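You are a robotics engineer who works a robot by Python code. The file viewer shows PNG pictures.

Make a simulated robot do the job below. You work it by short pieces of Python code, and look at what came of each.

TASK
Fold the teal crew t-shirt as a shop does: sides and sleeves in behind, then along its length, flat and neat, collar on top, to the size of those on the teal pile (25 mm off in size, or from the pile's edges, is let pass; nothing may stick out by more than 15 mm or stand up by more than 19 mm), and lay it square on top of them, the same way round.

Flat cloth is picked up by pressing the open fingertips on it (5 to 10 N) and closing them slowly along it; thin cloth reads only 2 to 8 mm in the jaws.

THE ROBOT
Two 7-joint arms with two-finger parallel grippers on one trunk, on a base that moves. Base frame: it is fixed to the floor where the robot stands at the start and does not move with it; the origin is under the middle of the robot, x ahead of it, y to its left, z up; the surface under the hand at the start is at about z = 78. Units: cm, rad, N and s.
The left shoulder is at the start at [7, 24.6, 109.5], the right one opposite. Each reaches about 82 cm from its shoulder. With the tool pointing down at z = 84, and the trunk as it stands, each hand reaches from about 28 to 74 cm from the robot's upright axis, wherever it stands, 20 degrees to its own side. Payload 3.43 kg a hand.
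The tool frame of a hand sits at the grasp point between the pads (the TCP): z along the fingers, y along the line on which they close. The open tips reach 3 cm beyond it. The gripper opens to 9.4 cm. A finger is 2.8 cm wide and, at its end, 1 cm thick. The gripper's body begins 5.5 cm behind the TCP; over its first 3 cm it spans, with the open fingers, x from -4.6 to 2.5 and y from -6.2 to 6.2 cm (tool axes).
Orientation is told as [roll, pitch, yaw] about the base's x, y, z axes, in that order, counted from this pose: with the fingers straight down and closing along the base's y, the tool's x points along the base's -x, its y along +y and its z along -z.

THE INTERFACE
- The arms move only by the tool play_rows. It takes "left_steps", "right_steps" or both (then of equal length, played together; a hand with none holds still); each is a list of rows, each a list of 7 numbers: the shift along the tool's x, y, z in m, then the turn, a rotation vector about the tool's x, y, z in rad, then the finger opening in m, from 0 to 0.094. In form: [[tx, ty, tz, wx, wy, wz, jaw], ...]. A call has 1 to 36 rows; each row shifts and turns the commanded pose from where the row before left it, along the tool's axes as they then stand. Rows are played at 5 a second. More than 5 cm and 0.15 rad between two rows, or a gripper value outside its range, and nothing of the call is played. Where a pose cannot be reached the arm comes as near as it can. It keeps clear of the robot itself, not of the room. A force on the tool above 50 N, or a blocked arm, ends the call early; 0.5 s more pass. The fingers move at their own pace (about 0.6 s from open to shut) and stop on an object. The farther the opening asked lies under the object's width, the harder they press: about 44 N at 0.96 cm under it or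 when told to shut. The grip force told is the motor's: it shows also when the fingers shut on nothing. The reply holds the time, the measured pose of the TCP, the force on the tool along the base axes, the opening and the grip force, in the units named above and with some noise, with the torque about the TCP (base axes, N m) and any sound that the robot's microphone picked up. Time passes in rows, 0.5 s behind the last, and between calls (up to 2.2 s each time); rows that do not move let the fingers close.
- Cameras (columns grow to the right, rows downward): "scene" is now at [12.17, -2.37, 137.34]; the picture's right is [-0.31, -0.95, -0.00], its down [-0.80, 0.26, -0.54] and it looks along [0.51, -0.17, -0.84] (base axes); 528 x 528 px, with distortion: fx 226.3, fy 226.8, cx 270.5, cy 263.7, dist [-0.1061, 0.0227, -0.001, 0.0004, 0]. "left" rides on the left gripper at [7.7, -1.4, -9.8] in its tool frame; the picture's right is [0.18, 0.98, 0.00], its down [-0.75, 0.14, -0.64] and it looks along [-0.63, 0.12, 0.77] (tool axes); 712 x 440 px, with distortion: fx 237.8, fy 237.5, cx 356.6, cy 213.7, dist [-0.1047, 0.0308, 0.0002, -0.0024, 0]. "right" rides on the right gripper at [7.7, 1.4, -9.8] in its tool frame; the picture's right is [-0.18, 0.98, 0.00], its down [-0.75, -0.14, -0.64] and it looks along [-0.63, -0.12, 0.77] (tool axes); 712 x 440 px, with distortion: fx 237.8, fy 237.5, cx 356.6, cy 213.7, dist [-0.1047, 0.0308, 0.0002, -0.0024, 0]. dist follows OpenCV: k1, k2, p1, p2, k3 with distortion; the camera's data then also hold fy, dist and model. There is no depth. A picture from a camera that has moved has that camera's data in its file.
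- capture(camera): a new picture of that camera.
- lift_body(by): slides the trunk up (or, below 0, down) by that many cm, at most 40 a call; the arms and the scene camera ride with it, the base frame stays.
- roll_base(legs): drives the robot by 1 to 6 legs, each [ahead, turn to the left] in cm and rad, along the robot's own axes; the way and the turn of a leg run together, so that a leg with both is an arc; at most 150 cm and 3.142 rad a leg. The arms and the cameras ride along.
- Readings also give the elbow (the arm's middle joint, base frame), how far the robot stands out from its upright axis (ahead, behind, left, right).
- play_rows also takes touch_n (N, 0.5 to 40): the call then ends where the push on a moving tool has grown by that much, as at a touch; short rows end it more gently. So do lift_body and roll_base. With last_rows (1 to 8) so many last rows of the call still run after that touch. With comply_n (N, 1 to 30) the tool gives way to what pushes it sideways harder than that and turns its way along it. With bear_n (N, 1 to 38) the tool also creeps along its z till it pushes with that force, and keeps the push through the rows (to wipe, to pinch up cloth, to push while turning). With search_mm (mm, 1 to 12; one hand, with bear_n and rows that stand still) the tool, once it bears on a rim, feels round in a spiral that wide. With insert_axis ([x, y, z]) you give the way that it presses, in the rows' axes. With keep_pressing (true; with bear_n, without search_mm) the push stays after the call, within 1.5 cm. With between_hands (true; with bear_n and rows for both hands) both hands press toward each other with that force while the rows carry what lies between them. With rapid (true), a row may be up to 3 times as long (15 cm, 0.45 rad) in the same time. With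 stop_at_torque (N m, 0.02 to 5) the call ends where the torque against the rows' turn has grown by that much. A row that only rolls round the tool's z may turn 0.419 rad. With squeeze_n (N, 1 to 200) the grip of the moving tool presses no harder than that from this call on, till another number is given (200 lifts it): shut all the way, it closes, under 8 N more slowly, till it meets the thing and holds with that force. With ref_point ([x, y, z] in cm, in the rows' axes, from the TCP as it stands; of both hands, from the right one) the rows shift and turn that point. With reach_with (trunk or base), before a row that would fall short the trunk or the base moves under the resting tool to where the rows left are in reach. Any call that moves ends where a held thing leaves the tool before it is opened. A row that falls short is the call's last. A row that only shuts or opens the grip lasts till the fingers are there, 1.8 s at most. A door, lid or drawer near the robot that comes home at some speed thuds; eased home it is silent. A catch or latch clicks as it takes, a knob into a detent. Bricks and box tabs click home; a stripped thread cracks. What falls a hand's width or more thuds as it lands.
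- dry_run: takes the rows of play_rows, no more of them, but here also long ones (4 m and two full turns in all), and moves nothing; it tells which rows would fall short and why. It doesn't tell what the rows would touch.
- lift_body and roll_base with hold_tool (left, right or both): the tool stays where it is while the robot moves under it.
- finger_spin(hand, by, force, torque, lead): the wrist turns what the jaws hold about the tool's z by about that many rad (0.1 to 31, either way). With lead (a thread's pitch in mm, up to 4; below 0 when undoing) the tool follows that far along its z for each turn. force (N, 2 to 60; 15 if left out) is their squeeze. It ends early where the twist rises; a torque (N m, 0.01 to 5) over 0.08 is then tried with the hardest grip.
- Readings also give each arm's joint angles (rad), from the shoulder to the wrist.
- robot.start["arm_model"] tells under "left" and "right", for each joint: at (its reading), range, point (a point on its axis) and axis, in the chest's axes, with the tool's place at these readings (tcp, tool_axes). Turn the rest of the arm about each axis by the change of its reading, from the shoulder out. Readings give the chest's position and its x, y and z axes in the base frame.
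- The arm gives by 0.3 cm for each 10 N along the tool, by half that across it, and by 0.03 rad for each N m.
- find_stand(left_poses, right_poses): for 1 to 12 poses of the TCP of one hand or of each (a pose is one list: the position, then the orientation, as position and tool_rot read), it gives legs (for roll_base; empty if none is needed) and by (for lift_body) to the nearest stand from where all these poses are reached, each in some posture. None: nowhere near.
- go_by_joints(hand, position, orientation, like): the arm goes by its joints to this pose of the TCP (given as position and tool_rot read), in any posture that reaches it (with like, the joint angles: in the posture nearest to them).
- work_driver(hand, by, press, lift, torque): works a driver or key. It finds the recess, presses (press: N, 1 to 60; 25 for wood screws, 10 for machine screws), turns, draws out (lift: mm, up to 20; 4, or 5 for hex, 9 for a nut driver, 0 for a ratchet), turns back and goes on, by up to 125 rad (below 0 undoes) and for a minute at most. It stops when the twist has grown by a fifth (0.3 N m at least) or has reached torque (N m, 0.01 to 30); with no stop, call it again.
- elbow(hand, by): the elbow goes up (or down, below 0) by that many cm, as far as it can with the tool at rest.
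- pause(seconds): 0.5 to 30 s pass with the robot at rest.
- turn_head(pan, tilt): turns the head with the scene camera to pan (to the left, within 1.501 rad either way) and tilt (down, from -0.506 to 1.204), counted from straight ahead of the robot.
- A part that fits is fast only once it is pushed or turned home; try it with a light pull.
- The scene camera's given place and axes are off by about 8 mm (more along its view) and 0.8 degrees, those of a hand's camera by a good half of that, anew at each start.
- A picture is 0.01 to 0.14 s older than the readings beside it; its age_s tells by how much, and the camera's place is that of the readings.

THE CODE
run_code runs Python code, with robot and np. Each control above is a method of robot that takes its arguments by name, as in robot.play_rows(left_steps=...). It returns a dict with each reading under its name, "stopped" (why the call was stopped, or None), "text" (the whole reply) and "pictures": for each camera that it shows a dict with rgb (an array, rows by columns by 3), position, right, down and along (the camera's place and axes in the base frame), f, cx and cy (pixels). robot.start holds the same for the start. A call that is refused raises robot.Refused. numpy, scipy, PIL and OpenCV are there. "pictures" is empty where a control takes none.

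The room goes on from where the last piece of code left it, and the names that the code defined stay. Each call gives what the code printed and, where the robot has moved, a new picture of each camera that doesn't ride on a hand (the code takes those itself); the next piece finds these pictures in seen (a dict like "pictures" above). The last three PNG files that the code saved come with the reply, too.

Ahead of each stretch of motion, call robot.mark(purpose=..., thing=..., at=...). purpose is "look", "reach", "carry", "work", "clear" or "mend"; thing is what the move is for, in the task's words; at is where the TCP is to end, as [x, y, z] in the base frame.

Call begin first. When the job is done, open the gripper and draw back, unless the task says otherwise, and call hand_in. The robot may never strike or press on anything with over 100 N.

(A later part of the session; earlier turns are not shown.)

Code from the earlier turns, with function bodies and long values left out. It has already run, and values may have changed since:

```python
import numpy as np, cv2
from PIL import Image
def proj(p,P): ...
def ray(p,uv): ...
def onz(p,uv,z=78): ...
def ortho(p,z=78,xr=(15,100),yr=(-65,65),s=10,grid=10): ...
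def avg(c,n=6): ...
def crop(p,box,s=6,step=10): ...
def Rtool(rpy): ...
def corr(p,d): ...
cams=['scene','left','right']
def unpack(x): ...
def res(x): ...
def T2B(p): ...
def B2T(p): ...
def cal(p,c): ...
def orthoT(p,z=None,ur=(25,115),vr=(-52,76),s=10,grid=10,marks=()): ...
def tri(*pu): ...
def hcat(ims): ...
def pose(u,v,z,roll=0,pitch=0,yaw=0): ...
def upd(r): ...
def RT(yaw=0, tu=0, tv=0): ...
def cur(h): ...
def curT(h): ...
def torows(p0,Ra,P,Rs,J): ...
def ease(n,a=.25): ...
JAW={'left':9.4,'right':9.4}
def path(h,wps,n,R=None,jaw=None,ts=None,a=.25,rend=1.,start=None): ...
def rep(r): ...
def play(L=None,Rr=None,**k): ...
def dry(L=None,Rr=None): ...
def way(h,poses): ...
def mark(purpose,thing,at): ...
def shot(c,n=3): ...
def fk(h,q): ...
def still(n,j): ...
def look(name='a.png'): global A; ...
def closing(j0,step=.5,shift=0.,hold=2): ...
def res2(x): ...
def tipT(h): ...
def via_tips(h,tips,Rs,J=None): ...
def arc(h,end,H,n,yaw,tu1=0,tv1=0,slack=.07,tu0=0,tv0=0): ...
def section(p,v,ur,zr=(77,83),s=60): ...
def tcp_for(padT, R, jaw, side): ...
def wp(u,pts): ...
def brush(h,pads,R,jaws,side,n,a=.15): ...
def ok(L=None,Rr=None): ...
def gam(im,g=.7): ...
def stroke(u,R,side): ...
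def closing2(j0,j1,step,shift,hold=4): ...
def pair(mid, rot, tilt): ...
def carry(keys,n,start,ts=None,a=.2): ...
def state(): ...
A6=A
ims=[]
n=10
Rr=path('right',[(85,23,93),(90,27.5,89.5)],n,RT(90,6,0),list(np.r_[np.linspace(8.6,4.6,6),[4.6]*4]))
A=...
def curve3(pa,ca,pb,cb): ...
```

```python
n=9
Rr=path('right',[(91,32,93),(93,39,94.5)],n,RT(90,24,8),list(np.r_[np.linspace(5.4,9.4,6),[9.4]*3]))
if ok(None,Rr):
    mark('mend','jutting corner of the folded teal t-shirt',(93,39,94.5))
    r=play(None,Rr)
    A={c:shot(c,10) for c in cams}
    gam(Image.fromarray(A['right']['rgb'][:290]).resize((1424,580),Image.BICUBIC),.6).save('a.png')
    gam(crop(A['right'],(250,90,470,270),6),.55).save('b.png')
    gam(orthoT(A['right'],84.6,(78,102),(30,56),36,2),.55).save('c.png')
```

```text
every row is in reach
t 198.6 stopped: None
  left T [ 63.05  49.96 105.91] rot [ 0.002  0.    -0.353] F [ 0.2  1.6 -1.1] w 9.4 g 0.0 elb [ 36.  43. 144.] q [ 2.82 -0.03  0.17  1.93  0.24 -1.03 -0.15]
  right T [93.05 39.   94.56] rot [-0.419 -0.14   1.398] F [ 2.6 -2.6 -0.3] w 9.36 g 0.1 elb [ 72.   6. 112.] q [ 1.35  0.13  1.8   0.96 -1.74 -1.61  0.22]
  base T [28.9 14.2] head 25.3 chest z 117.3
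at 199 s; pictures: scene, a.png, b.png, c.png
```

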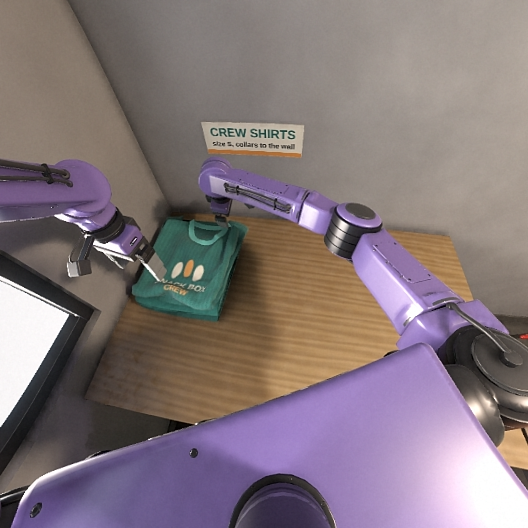

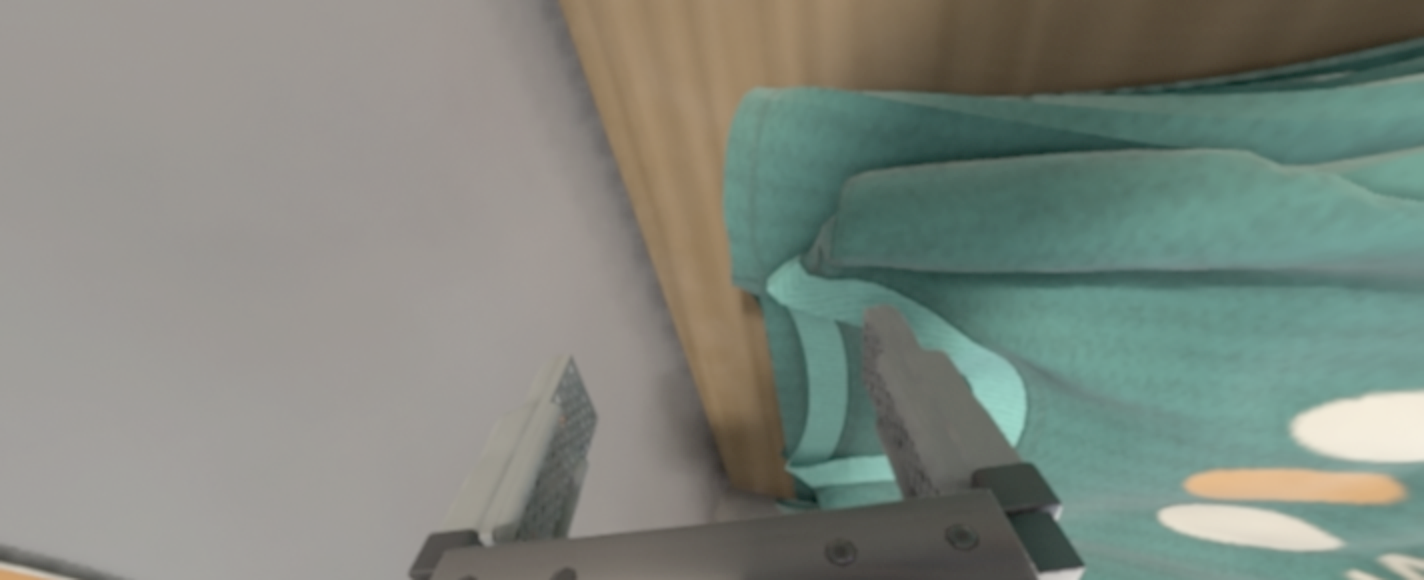

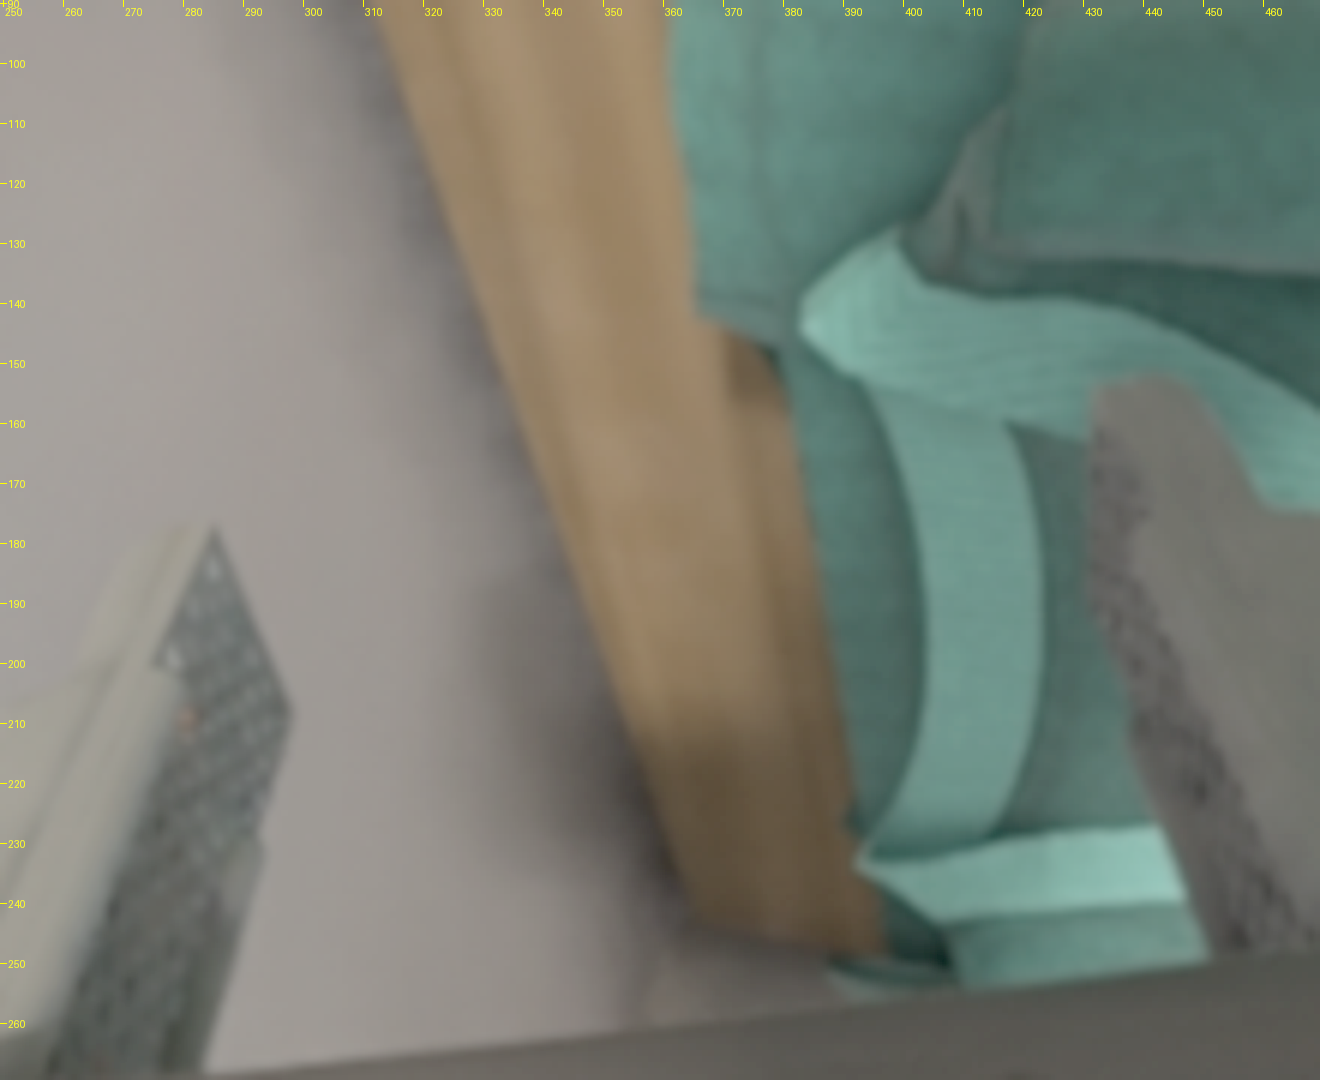

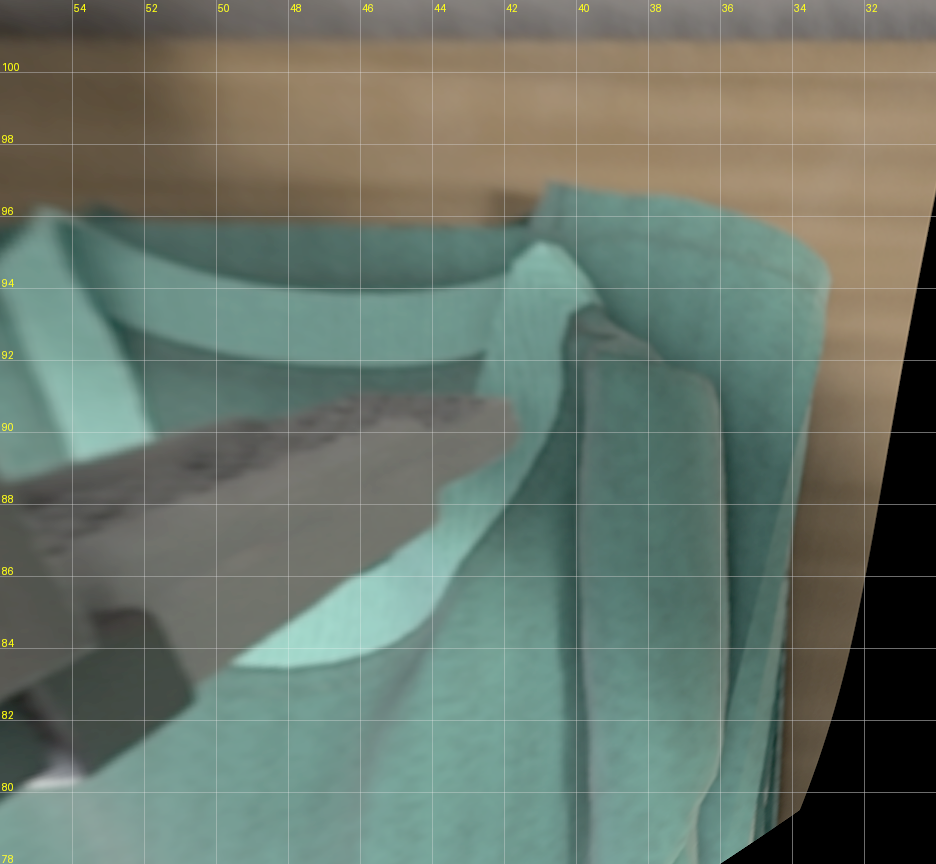

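```python
r=upd(robot.lift_body(by=-7,hold_tool='both')); rep(r)
Rc=RT(90,24,4)
def tcp_pt(PT,R,off): return B2T(T2B(PT)-R@np.array(off,float))
offR=[0,0.8,3.0]   # lowest edge of the near finger when shut
t1=tcp_pt((94.4,37.4,86.0),Rc,offR); print(t1)
n=8
Rr=path('right',[t1],n,Rc,[8,6.4,4.8,3.2,1.6,0,0,0])
p0,Ra=cur('right')
test=way('right',[(t1,Rc),(tcp_pt((94.4,37.4,82.6),Rc,offR),Rc),(tcp_pt((94.4,40.6,82.6),Rc,offR),Rc)])
if ok(None,test):
    r=play(None,Rr)
    p,Ra=cur('right')
    dn=torows(p,Ra,[p+np.array([0,0,-.4*k]) for k in range(1,10)],[Ra]*9,[0]*9)
    r=play(None,dn,touch_n=3)
    p,Ra=cur('right'); print('contact',B2T(p+Ra@np.array(offR)).round(2))
    A={c:shot(c,6) for c in cams}
    gam(Image.fromarray(A['right']['rgb'][:290]).resize((1424,580),Image.BICUBIC),.6).save('a.png')
    gam(crop(A['scene'],(120,165,280,330),6),.8).save('c.png')
```

```text
t 200.2 stopped: None
  left T [ 63.09  49.93 105.94] rot [ 0.002  0.    -0.353] F [ 0.6  1.4 -1. ] w 9.4 g 0.0 elb [ 33.  42. 138.] q [ 2.93  0.    0.18  1.85  0.31 -1.27 -0.07]
  right T [93.05 39.02 94.62] rot [-0.419 -0.143  1.398] F [ 1.4 -3.6  0.5] w 9.36 g 0.1 elb [ 72.   6. 107.] q [ 1.44  0.13  1.88  0.98 -1.65 -1.77  0.25]
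  base T [28.9 14.2] head 25.3 chest z 110.29
[93.91062644 37.18612486 89.058557  ]
every row is in reach
t 202.2 stopped: None
  left T [ 63.09  49.94 105.89] rot [ 0.002  0.    -0.353] F [-0.2  1.3 -1.1] w 9.4 g 0.1 elb [ 33.  42. 138.] q [ 2.93  0.    0.18  1.85  0.31 -1.27 -0.07]
  right T [93.93 37.16 89.02] rot [-0.419 -0.07   1.398] F [ 2.8 -3.9  0. ] w 0.0 g 32.7 elb [ 72.   5. 105.] q [ 1.37  0.14  1.82  0.96 -1.71 -1.72  0.21]
  base T [28.9 14.2] head 25.3 chest z 110.25
t 204.0 stopped: stopped in row 6 (right hand): the force on the tool changed by as much as was asked; the commanded pose now lies on the row's line, as far along as the tool got
  left T [ 63.05  49.92 105.88] rot [ 0.002  0.    -0.353] F [-0.2  1.6 -1.3] w 9.4 g 0.1 elb [ 33.  42. 138.] q [ 2.93  0.    0.18  1.85  0.31 -1.27 -0.07]
  right T [93.91 37.18 87.52] rot [-0.421 -0.068  1.398] F [-0.2  0.6  2.1] w 0.0 g 33.2 elb [ 72.   5. 105.] q [ 1.36  0.14  1.79  0.95 -1.72 -1.67  0.2 ]
  base T [28.9 14.2] head 25.3 chest z 110.24
contact [94.41 37.38 84.46]
at 204 s; pictures: scene, a.png, c.png
```

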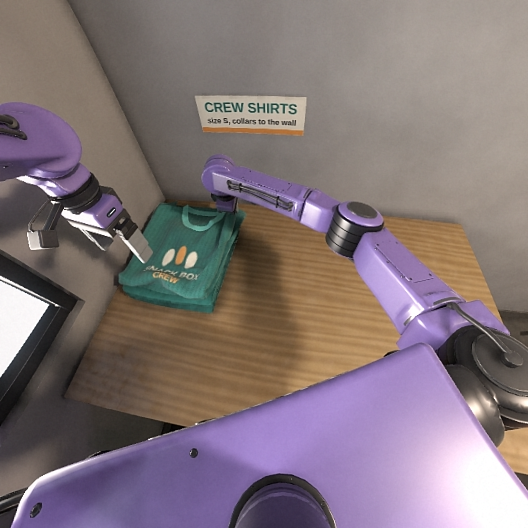

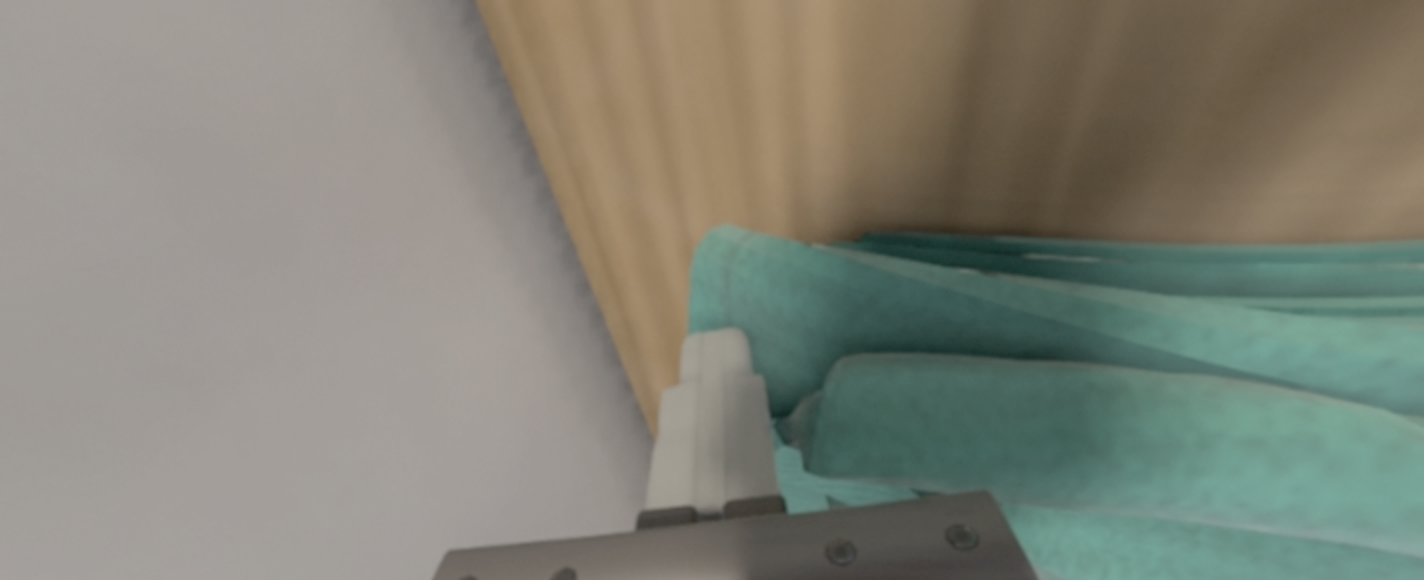

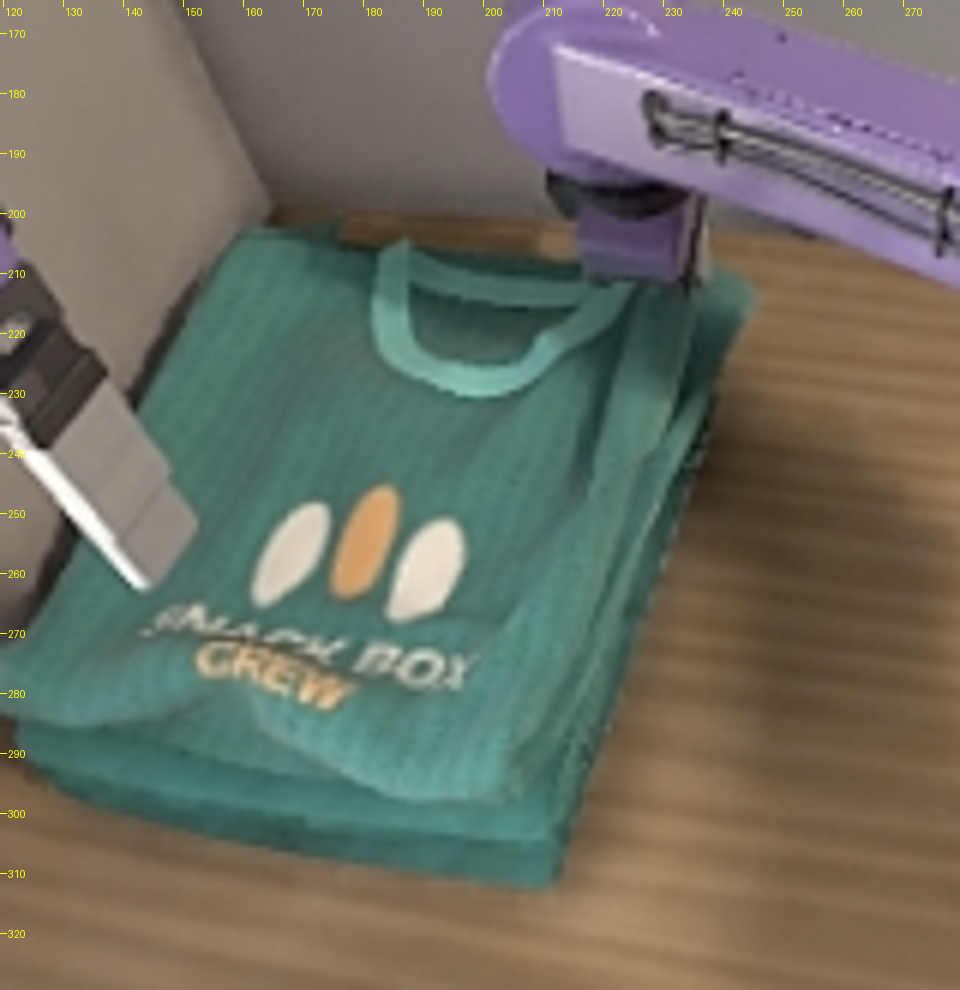

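```python
p,Ra=cur('right'); n=10
Rr=torows(p,Ra,[p+T2B([0,3.0*s,-.03]) for s in ease(n,.25)],[Ra]*n,[0]*n)
if ok(None,Rr):
    r=play(None,Rr)
    A={c:shot(c,6) for c in cams}
    gam(Image.fromarray(A['right']['rgb'][:290]).resize((1424,580),Image.BICUBIC),.6).save('a.png')
    gam(hcat([orthoT(A[c],84.8,(55,102),(28,72),11,5) for c in cams]),.75).save('b.png')
    gam(crop(A['scene'],(120,165,280,330),6),.8).save('c.png')
```

```text
every row is in reach
t 206.5 stopped: None
  left T [ 63.04  49.9  105.91] rot [ 0.003  0.    -0.353] F [-0.1  1.8 -0.7] w 9.4 g 0.1 elb [ 33.  42. 138.] q [ 2.93  0.    0.18  1.85  0.31 -1.27 -0.07]
  right T [93.87 40.08 87.57] rot [-0.421 -0.066  1.398] F [ 0.1 -1.9  2.9] w 0.0 g 32.7 elb [ 70.   9. 106.] q [ 1.39 -0.01  1.77  0.73 -1.73 -1.61  0.13]
  base T [28.9 14.2] head 25.3 chest z 110.25
at 206 s; pictures: scene, a.png, b.png, c.png
```

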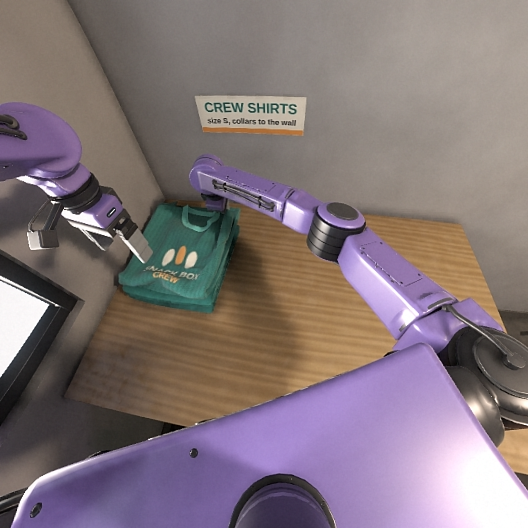

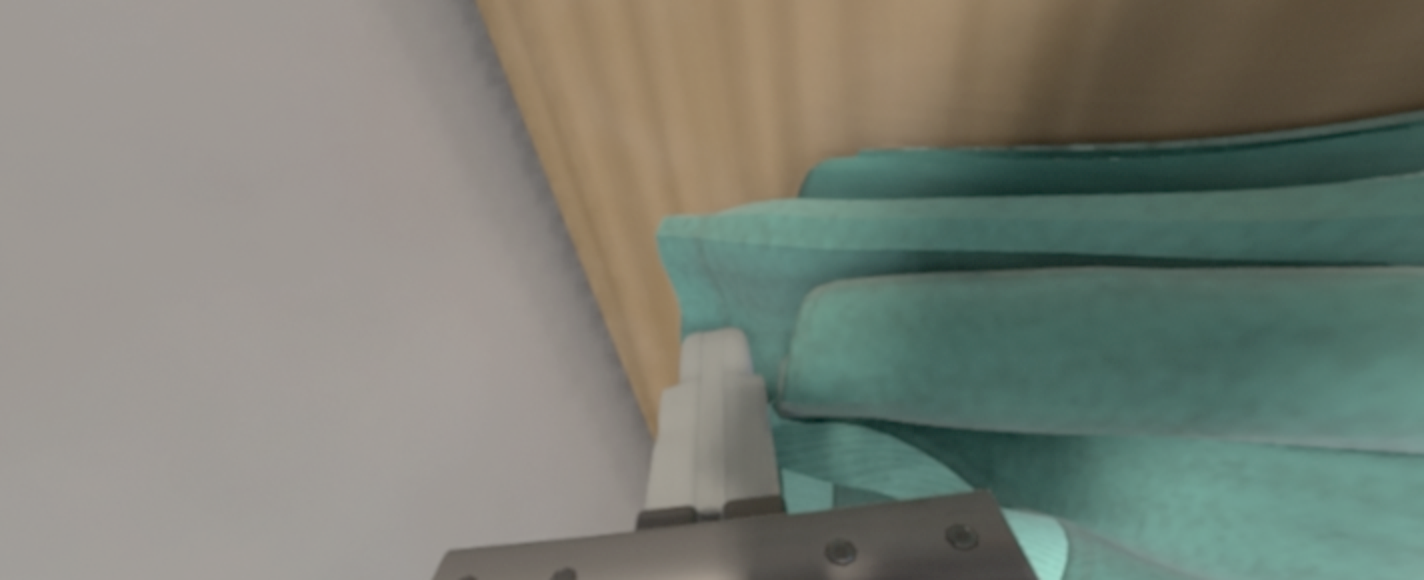

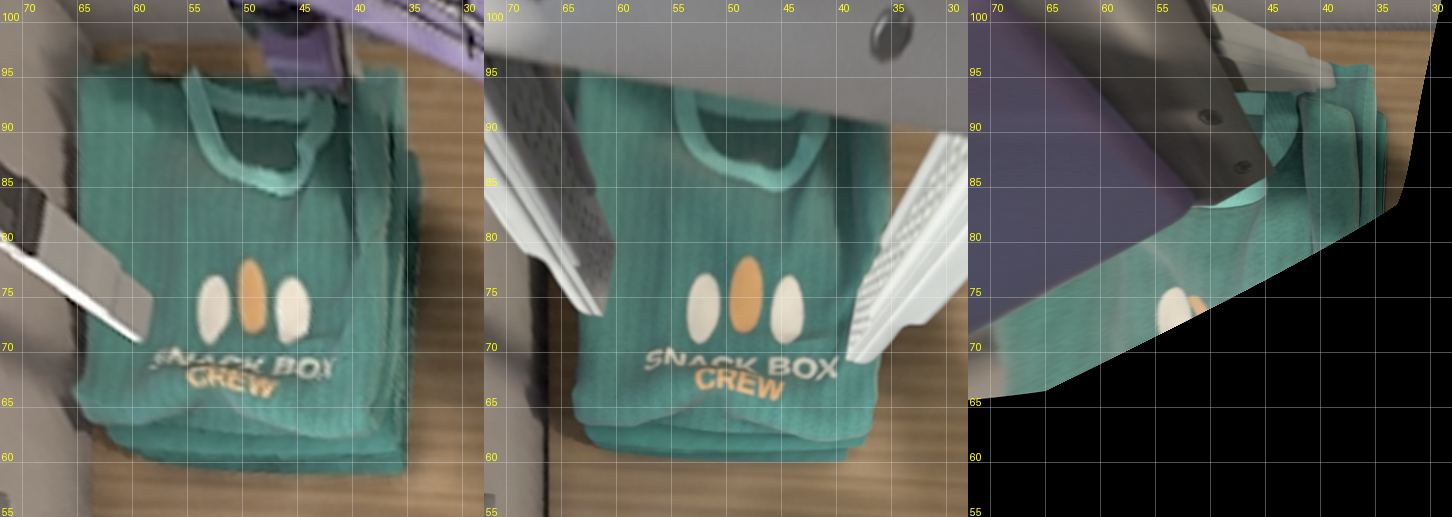

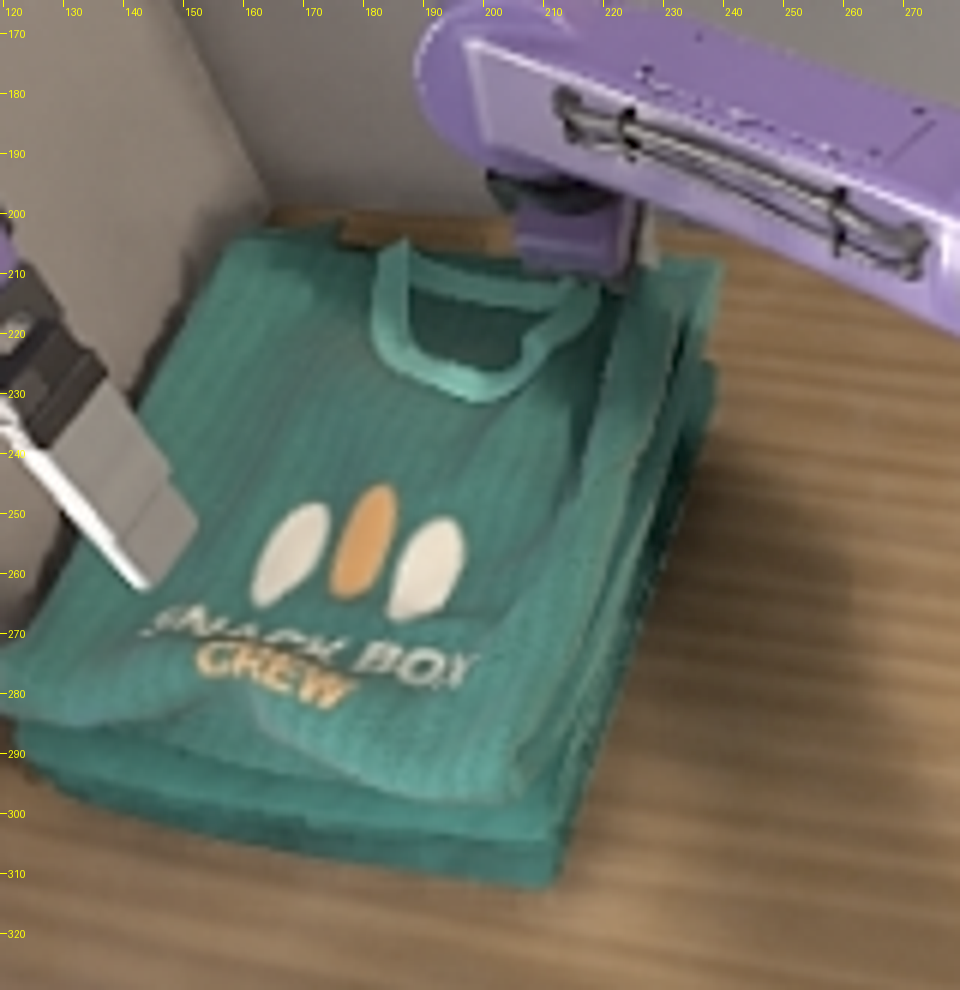

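```python
print(curT('right'), curT('left'), JAW)
```

```text
[93.87296032 40.0818303  87.57      ] [ 63.04299545  49.90303522 105.91      ] {'left': 9.4, 'right': 0.0}
at 206 s; pictures: none, as the robot has not moved
```

```python
Rc=cur('right')[1]
rows=path('right',[[93.87,40.08,90.5],[90,37,95],[80,30,98]],12,R=RT(90,10,8),jaw=0.0)
if ok(None,rows):
    mark('clear','teal crew t-shirt',[80,30,98])
    r=play(None,rows)
pl=shot('left',4); pr=shot('right',4); ps=shot('scene',4)
from PIL import Image
o=orthoT(pl,85.5,(55,105),(26,72),18,5)
print(type(o))
o.save('o1.png') if hasattr(o,'save') else Image.fromarray(o).save('o1.png')
Image.fromarray(pl['rgb'].astype(np.uint8)).resize((1424,880),Image.LANCZOS).save('l.png')
Image.fromarray(pr['rgb'].astype(np.uint8)).resize((1424,880),Image.LANCZOS).save('r.png')
```

```text
every row is in reach
t 209.4 stopped: None
  left T [ 63.08  49.94 105.87] rot [ 0.002  0.    -0.353] F [ 0.3  1.4 -0.9] w 9.4 g 0.0 elb [ 33.  42. 138.] q [ 2.93  0.    0.18  1.85  0.31 -1.27 -0.07]
  right T [79.97 30.12 97.9 ] rot [-0.173 -0.141  1.395] F [-0.2  0.6  0.2] w 0.0 g 32.6 elb [ 75.  -5. 108.] q [ 1.44  0.51  1.9   1.7  -1.11 -2.12  0.73]
  base T [28.9 14.2] head 25.3 chest z 110.23
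<class 'PIL.Image.Image'>
at 209 s; pictures: scene, o1.png, l.png, r.png
```

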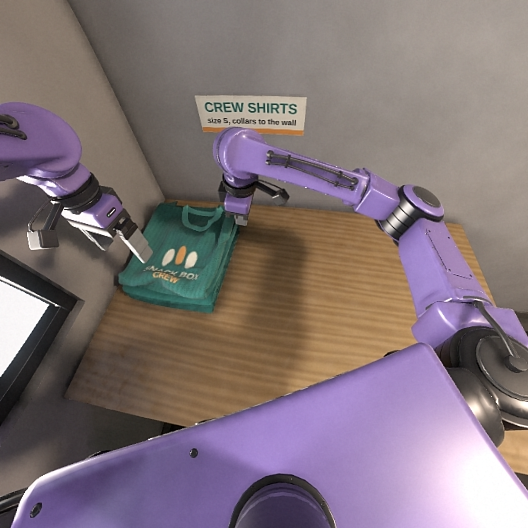

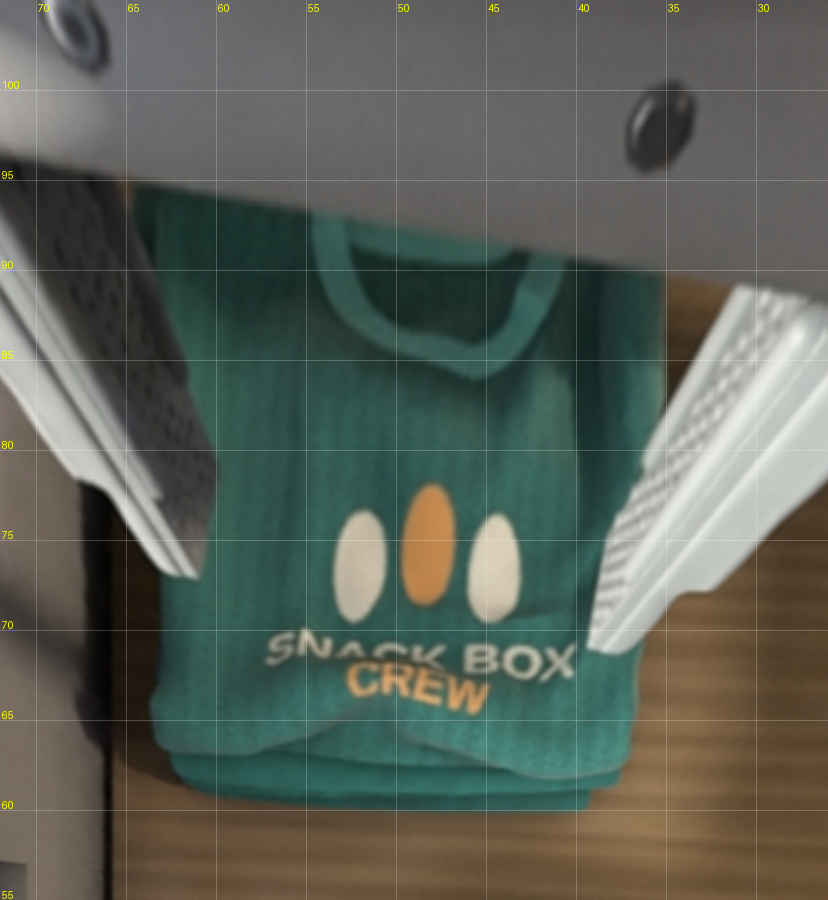

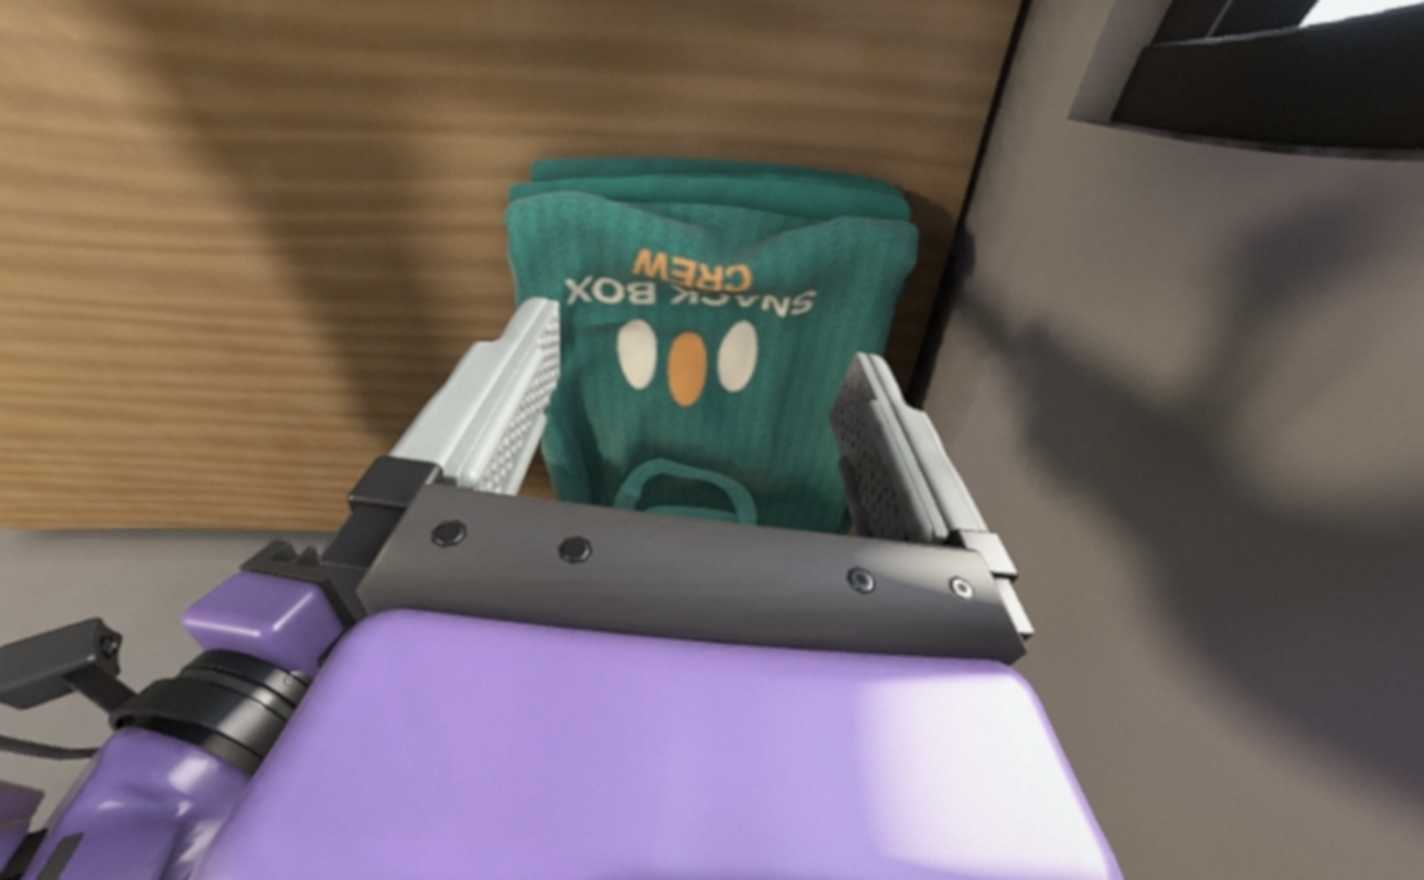

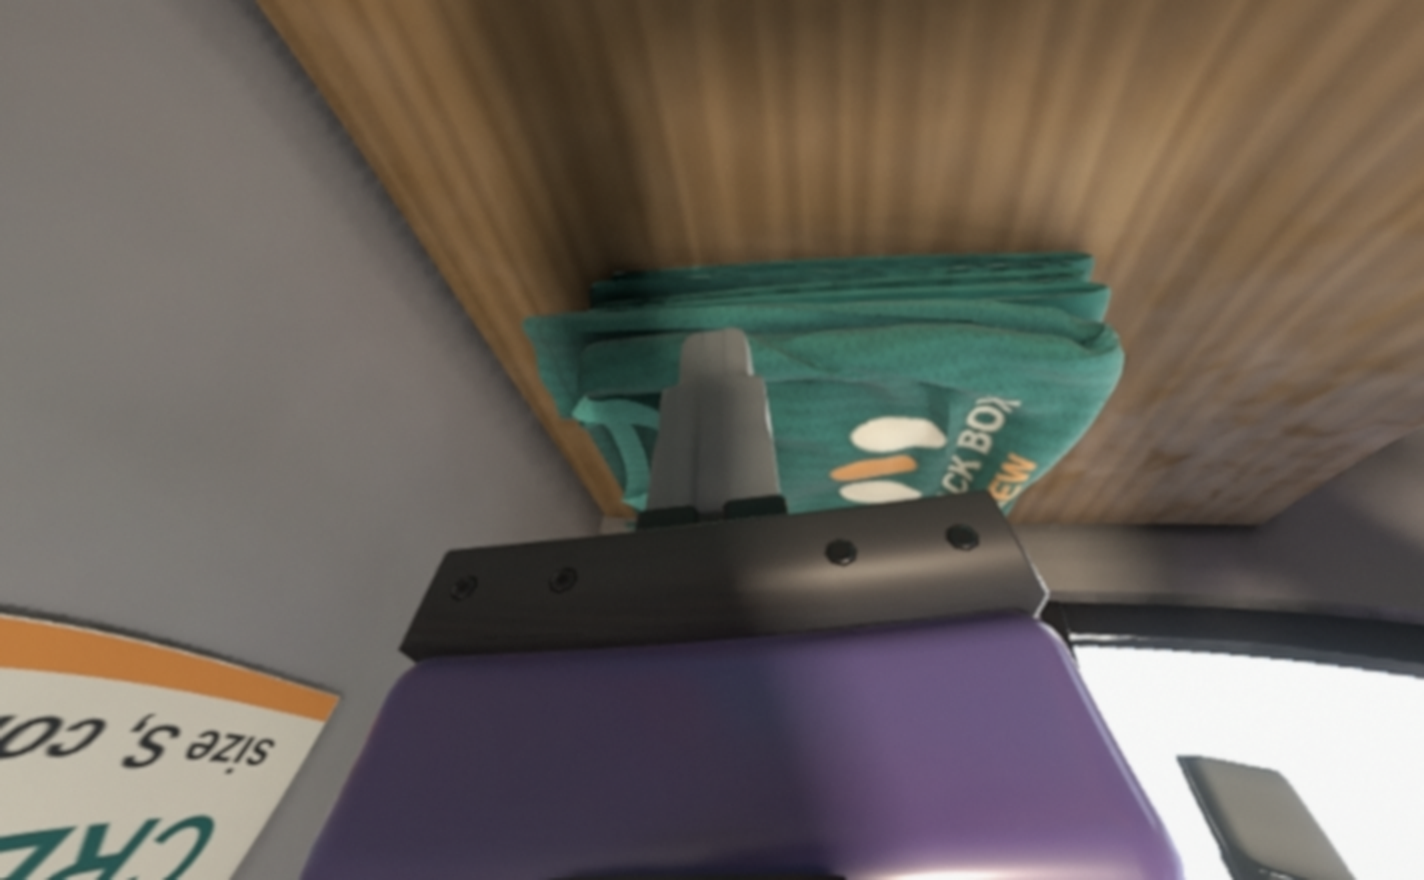

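```python
pl=shot('left',8); pr=shot('right',8); ps=shot('scene',8)
gam(crop(pl,(245,70,470,275),6,10),0.75).save('l.png')
gam(crop(pr,(250,115,570,270),5,10),0.75).save('r.png')
gam(crop(ps,(110,190,250,320),9,10),0.75).save('s.png')
for p in (pl,pr,ps): print(B2T(p['position']))
```

```text
[ 54.83671295  50.19569175 116.21863856]
[ 76.87781744  20.35316155 106.63144478]
[ 41.21932898  17.39357909 137.51430925]
at 209 s; pictures: l.png, r.png, s.png
```

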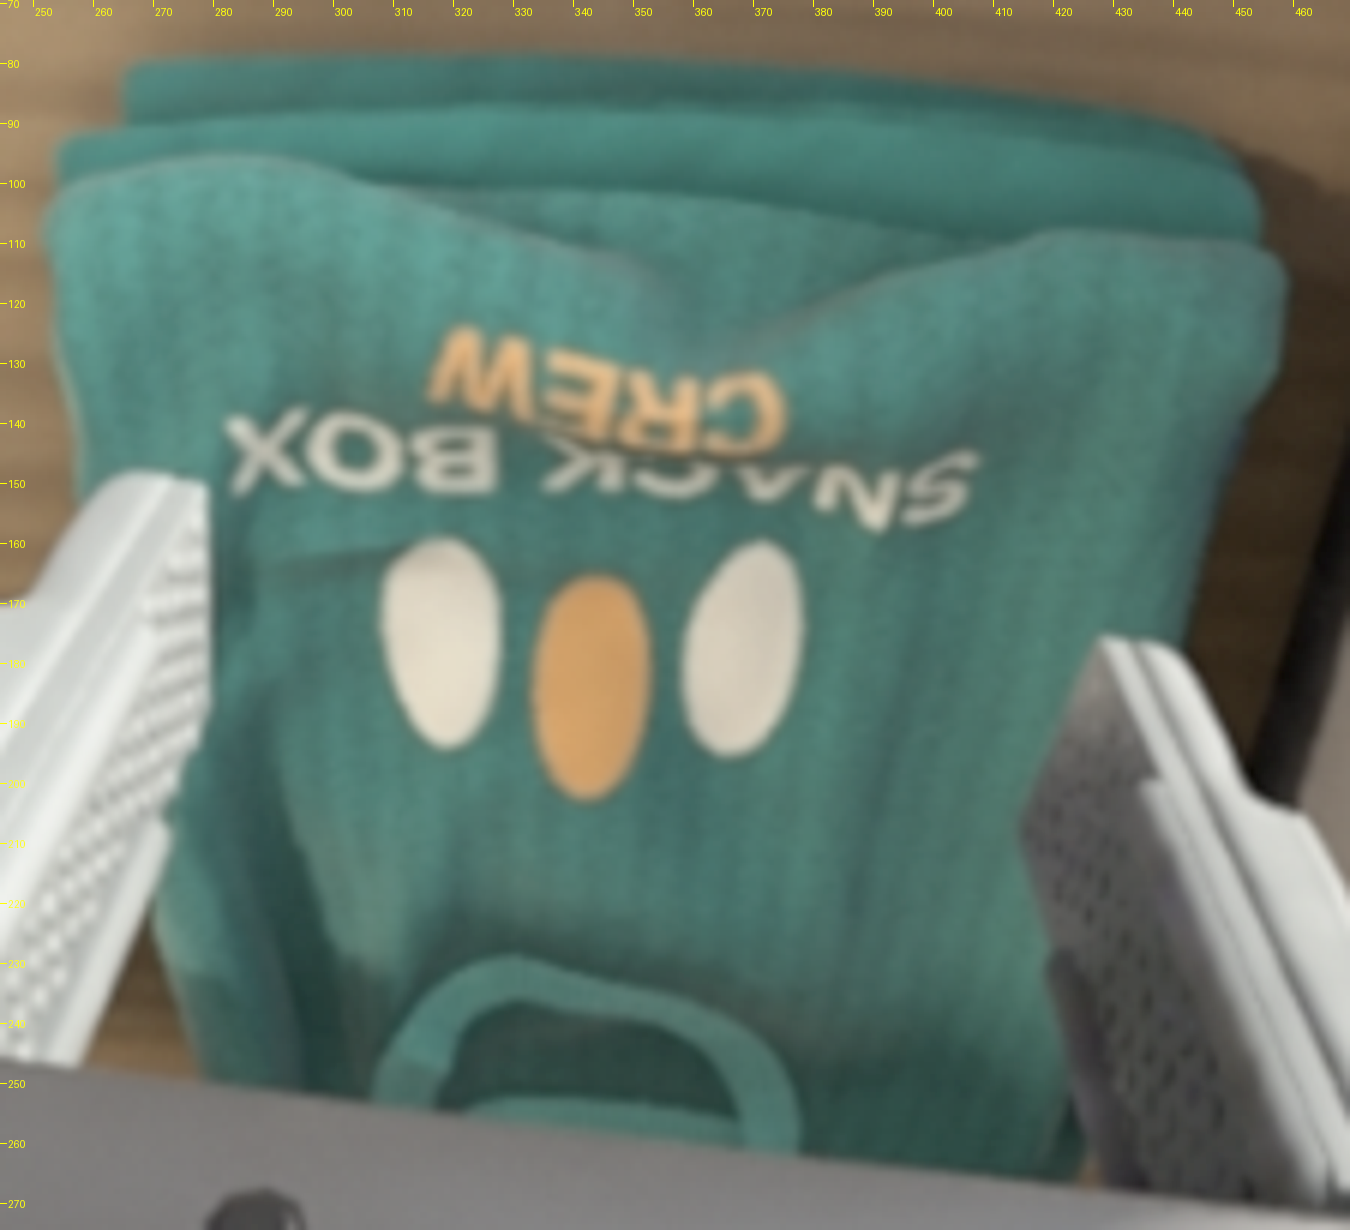

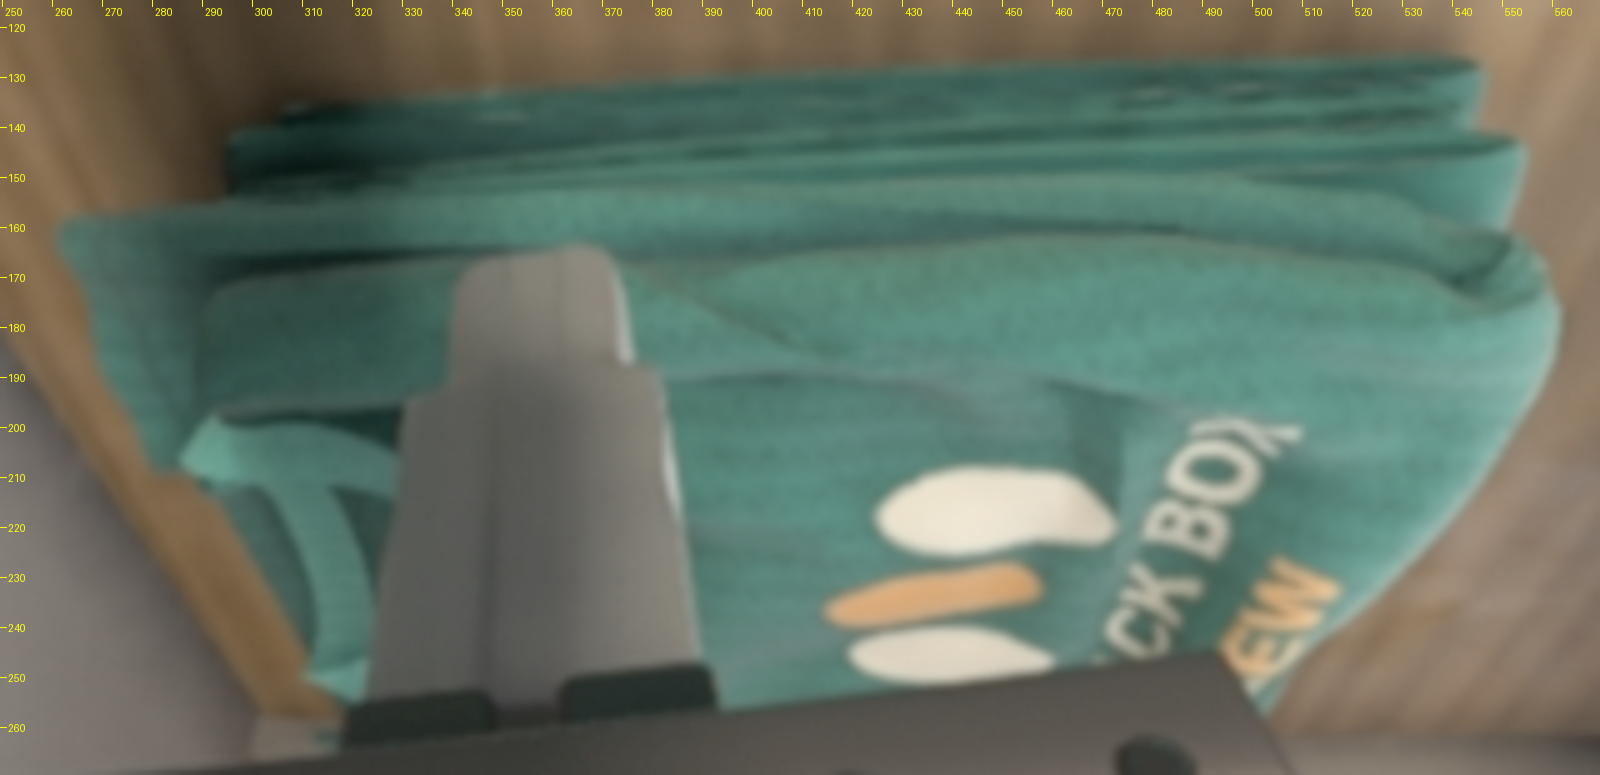

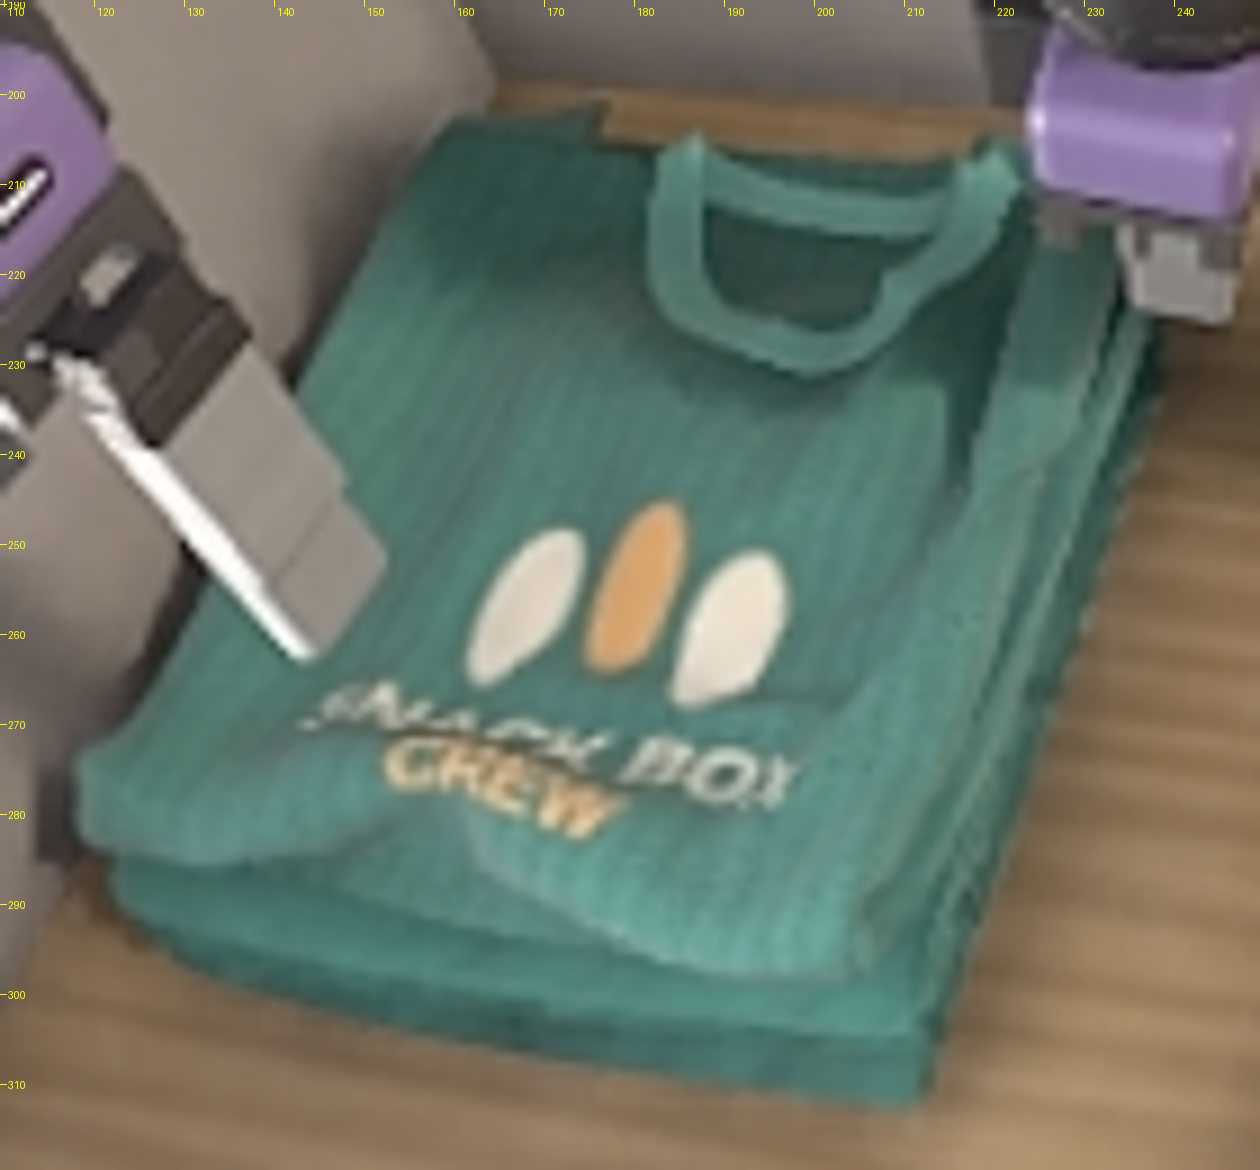

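```python
pts={'W':((pl,(322,132)),(pr,(509,232)),(ps,(175.3,279.5))),
 'C':((pl,(369.5,138)),(ps,(155,274.5))),
 'R':((pl,(354,137.5)),(ps,(161.5,275.3))),
 'E':((pl,(340,135)),(pr,(501,243)),(ps,(167.5,277))),
 'O':((pl,(303,145)),(pr,(492,207)),(ps,(189.3,275.3))),
 'X':((pl,(288.5,145)),(ps,(195.5,276.3))),
 'N':((pl,(387,152.5)),(ps,(151,268))),
 'egR':((pl,(318,176.5)),(pr,(447,216.5)),(ps,(190.5,259.5))),
 'egM':((pl,(343,184)),(pr,(436,233.5)),(ps,(180,255))),
 'egL':((pl,(368,177.5)),(pr,(437,245.5)),(ps,(167.7,257))),
 'colR':((pr,(287,206.5)),(ps,(220.3,205.8))),
 'colF':((pl,(330,229)),(ps,(199,231.3))),
}
for k,v in pts.items():
    print(k,tri(*v))
```

```text
W (array([65.59, 46.02, 87.51]), [np.float64(0.7), np.float64(0.4), np.float64(0.5)])
C (array([66.03, 51.81, 88.15]), [np.float64(0.6), np.float64(0.3)])
R (array([66.  , 49.91, 88.17]), [np.float64(0.5), np.float64(0.2)])
E (array([65.99, 48.29, 87.6 ]), [np.float64(1.0), np.float64(0.8), np.float64(0.6)])
O (array([67.92, 43.17, 86.09]), [np.float64(1.1), np.float64(1.8), np.float64(1.2)])
X (array([67.51, 41.33, 86.93]), [np.float64(0.6), np.float64(0.3)])
N (array([68.16, 54.19, 87.58]), [np.float64(0.9), np.float64(0.4)])
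egR (array([73.02, 44.7 , 85.92]), [np.float64(0.9), np.float64(0.8), np.float64(0.7)])
egM (array([74.25, 48.34, 85.89]), [np.float64(0.8), np.float64(0.6), np.float64(0.6)])
egL (array([73.7 , 52.23, 85.14]), [np.float64(1.8), np.float64(1.8), np.float64(0.9)])
colR (array([94.69, 41.75, 85.96]), [np.float64(1.1), np.float64(0.5)])
colF (array([83.5 , 45.67, 85.9 ]), [np.float64(0.5), np.float64(0.3)])
at 209 s; pictures: none, as the robot has not moved
```

```python
Rb=RT(-90,-8,0)
pad=[71.4,50.6,84.7]
tg=tcp_for(pad,Rb,0,1); print(tg)
n=18
J=list(np.clip(np.linspace(9.4,-2,n),0,9.4))
rows=path('left',[tg+[-1.0,0,9],tg+[0,0,3.5],tg+[0,0,1.6]],n,R=Rb,jaw=J,rend=0.8)
if ok(rows):
    mark('mend','teal crew t-shirt',list(tg))
    r=play(rows)
pl=shot('left',4); pr=shot('right',4)
gam(crop(pl,(150,40,560,280),3,20),0.75).save('l.png')
gam(crop(pr,(250,115,570,270),5,10),0.75).save('r.png')
```

```text
[71.8175193  50.6        87.67080421]
every row is in reach
t 213.6 stopped: None
  left T [71.77 50.61 89.22] rot [-0.141  0.002 -1.744] F [ 1.4  4.4 -1. ] w 0.0 g 33.8 elb [ 46.  51. 126.] q [ 2.23  0.12  0.44  1.43 -0.16 -1.26 -1.15]
  right T [79.99 30.12 97.89] rot [-0.173 -0.14   1.395] F [-1.   0.   0.4] w 0.0 g 32.3 elb [ 75.  -5. 108.] q [ 1.44  0.51  1.9   1.7  -1.11 -2.12  0.73]
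  base T [28.9 14.2] head 25.3 chest z 110.23
at 214 s; pictures: scene, l.png, r.png
```

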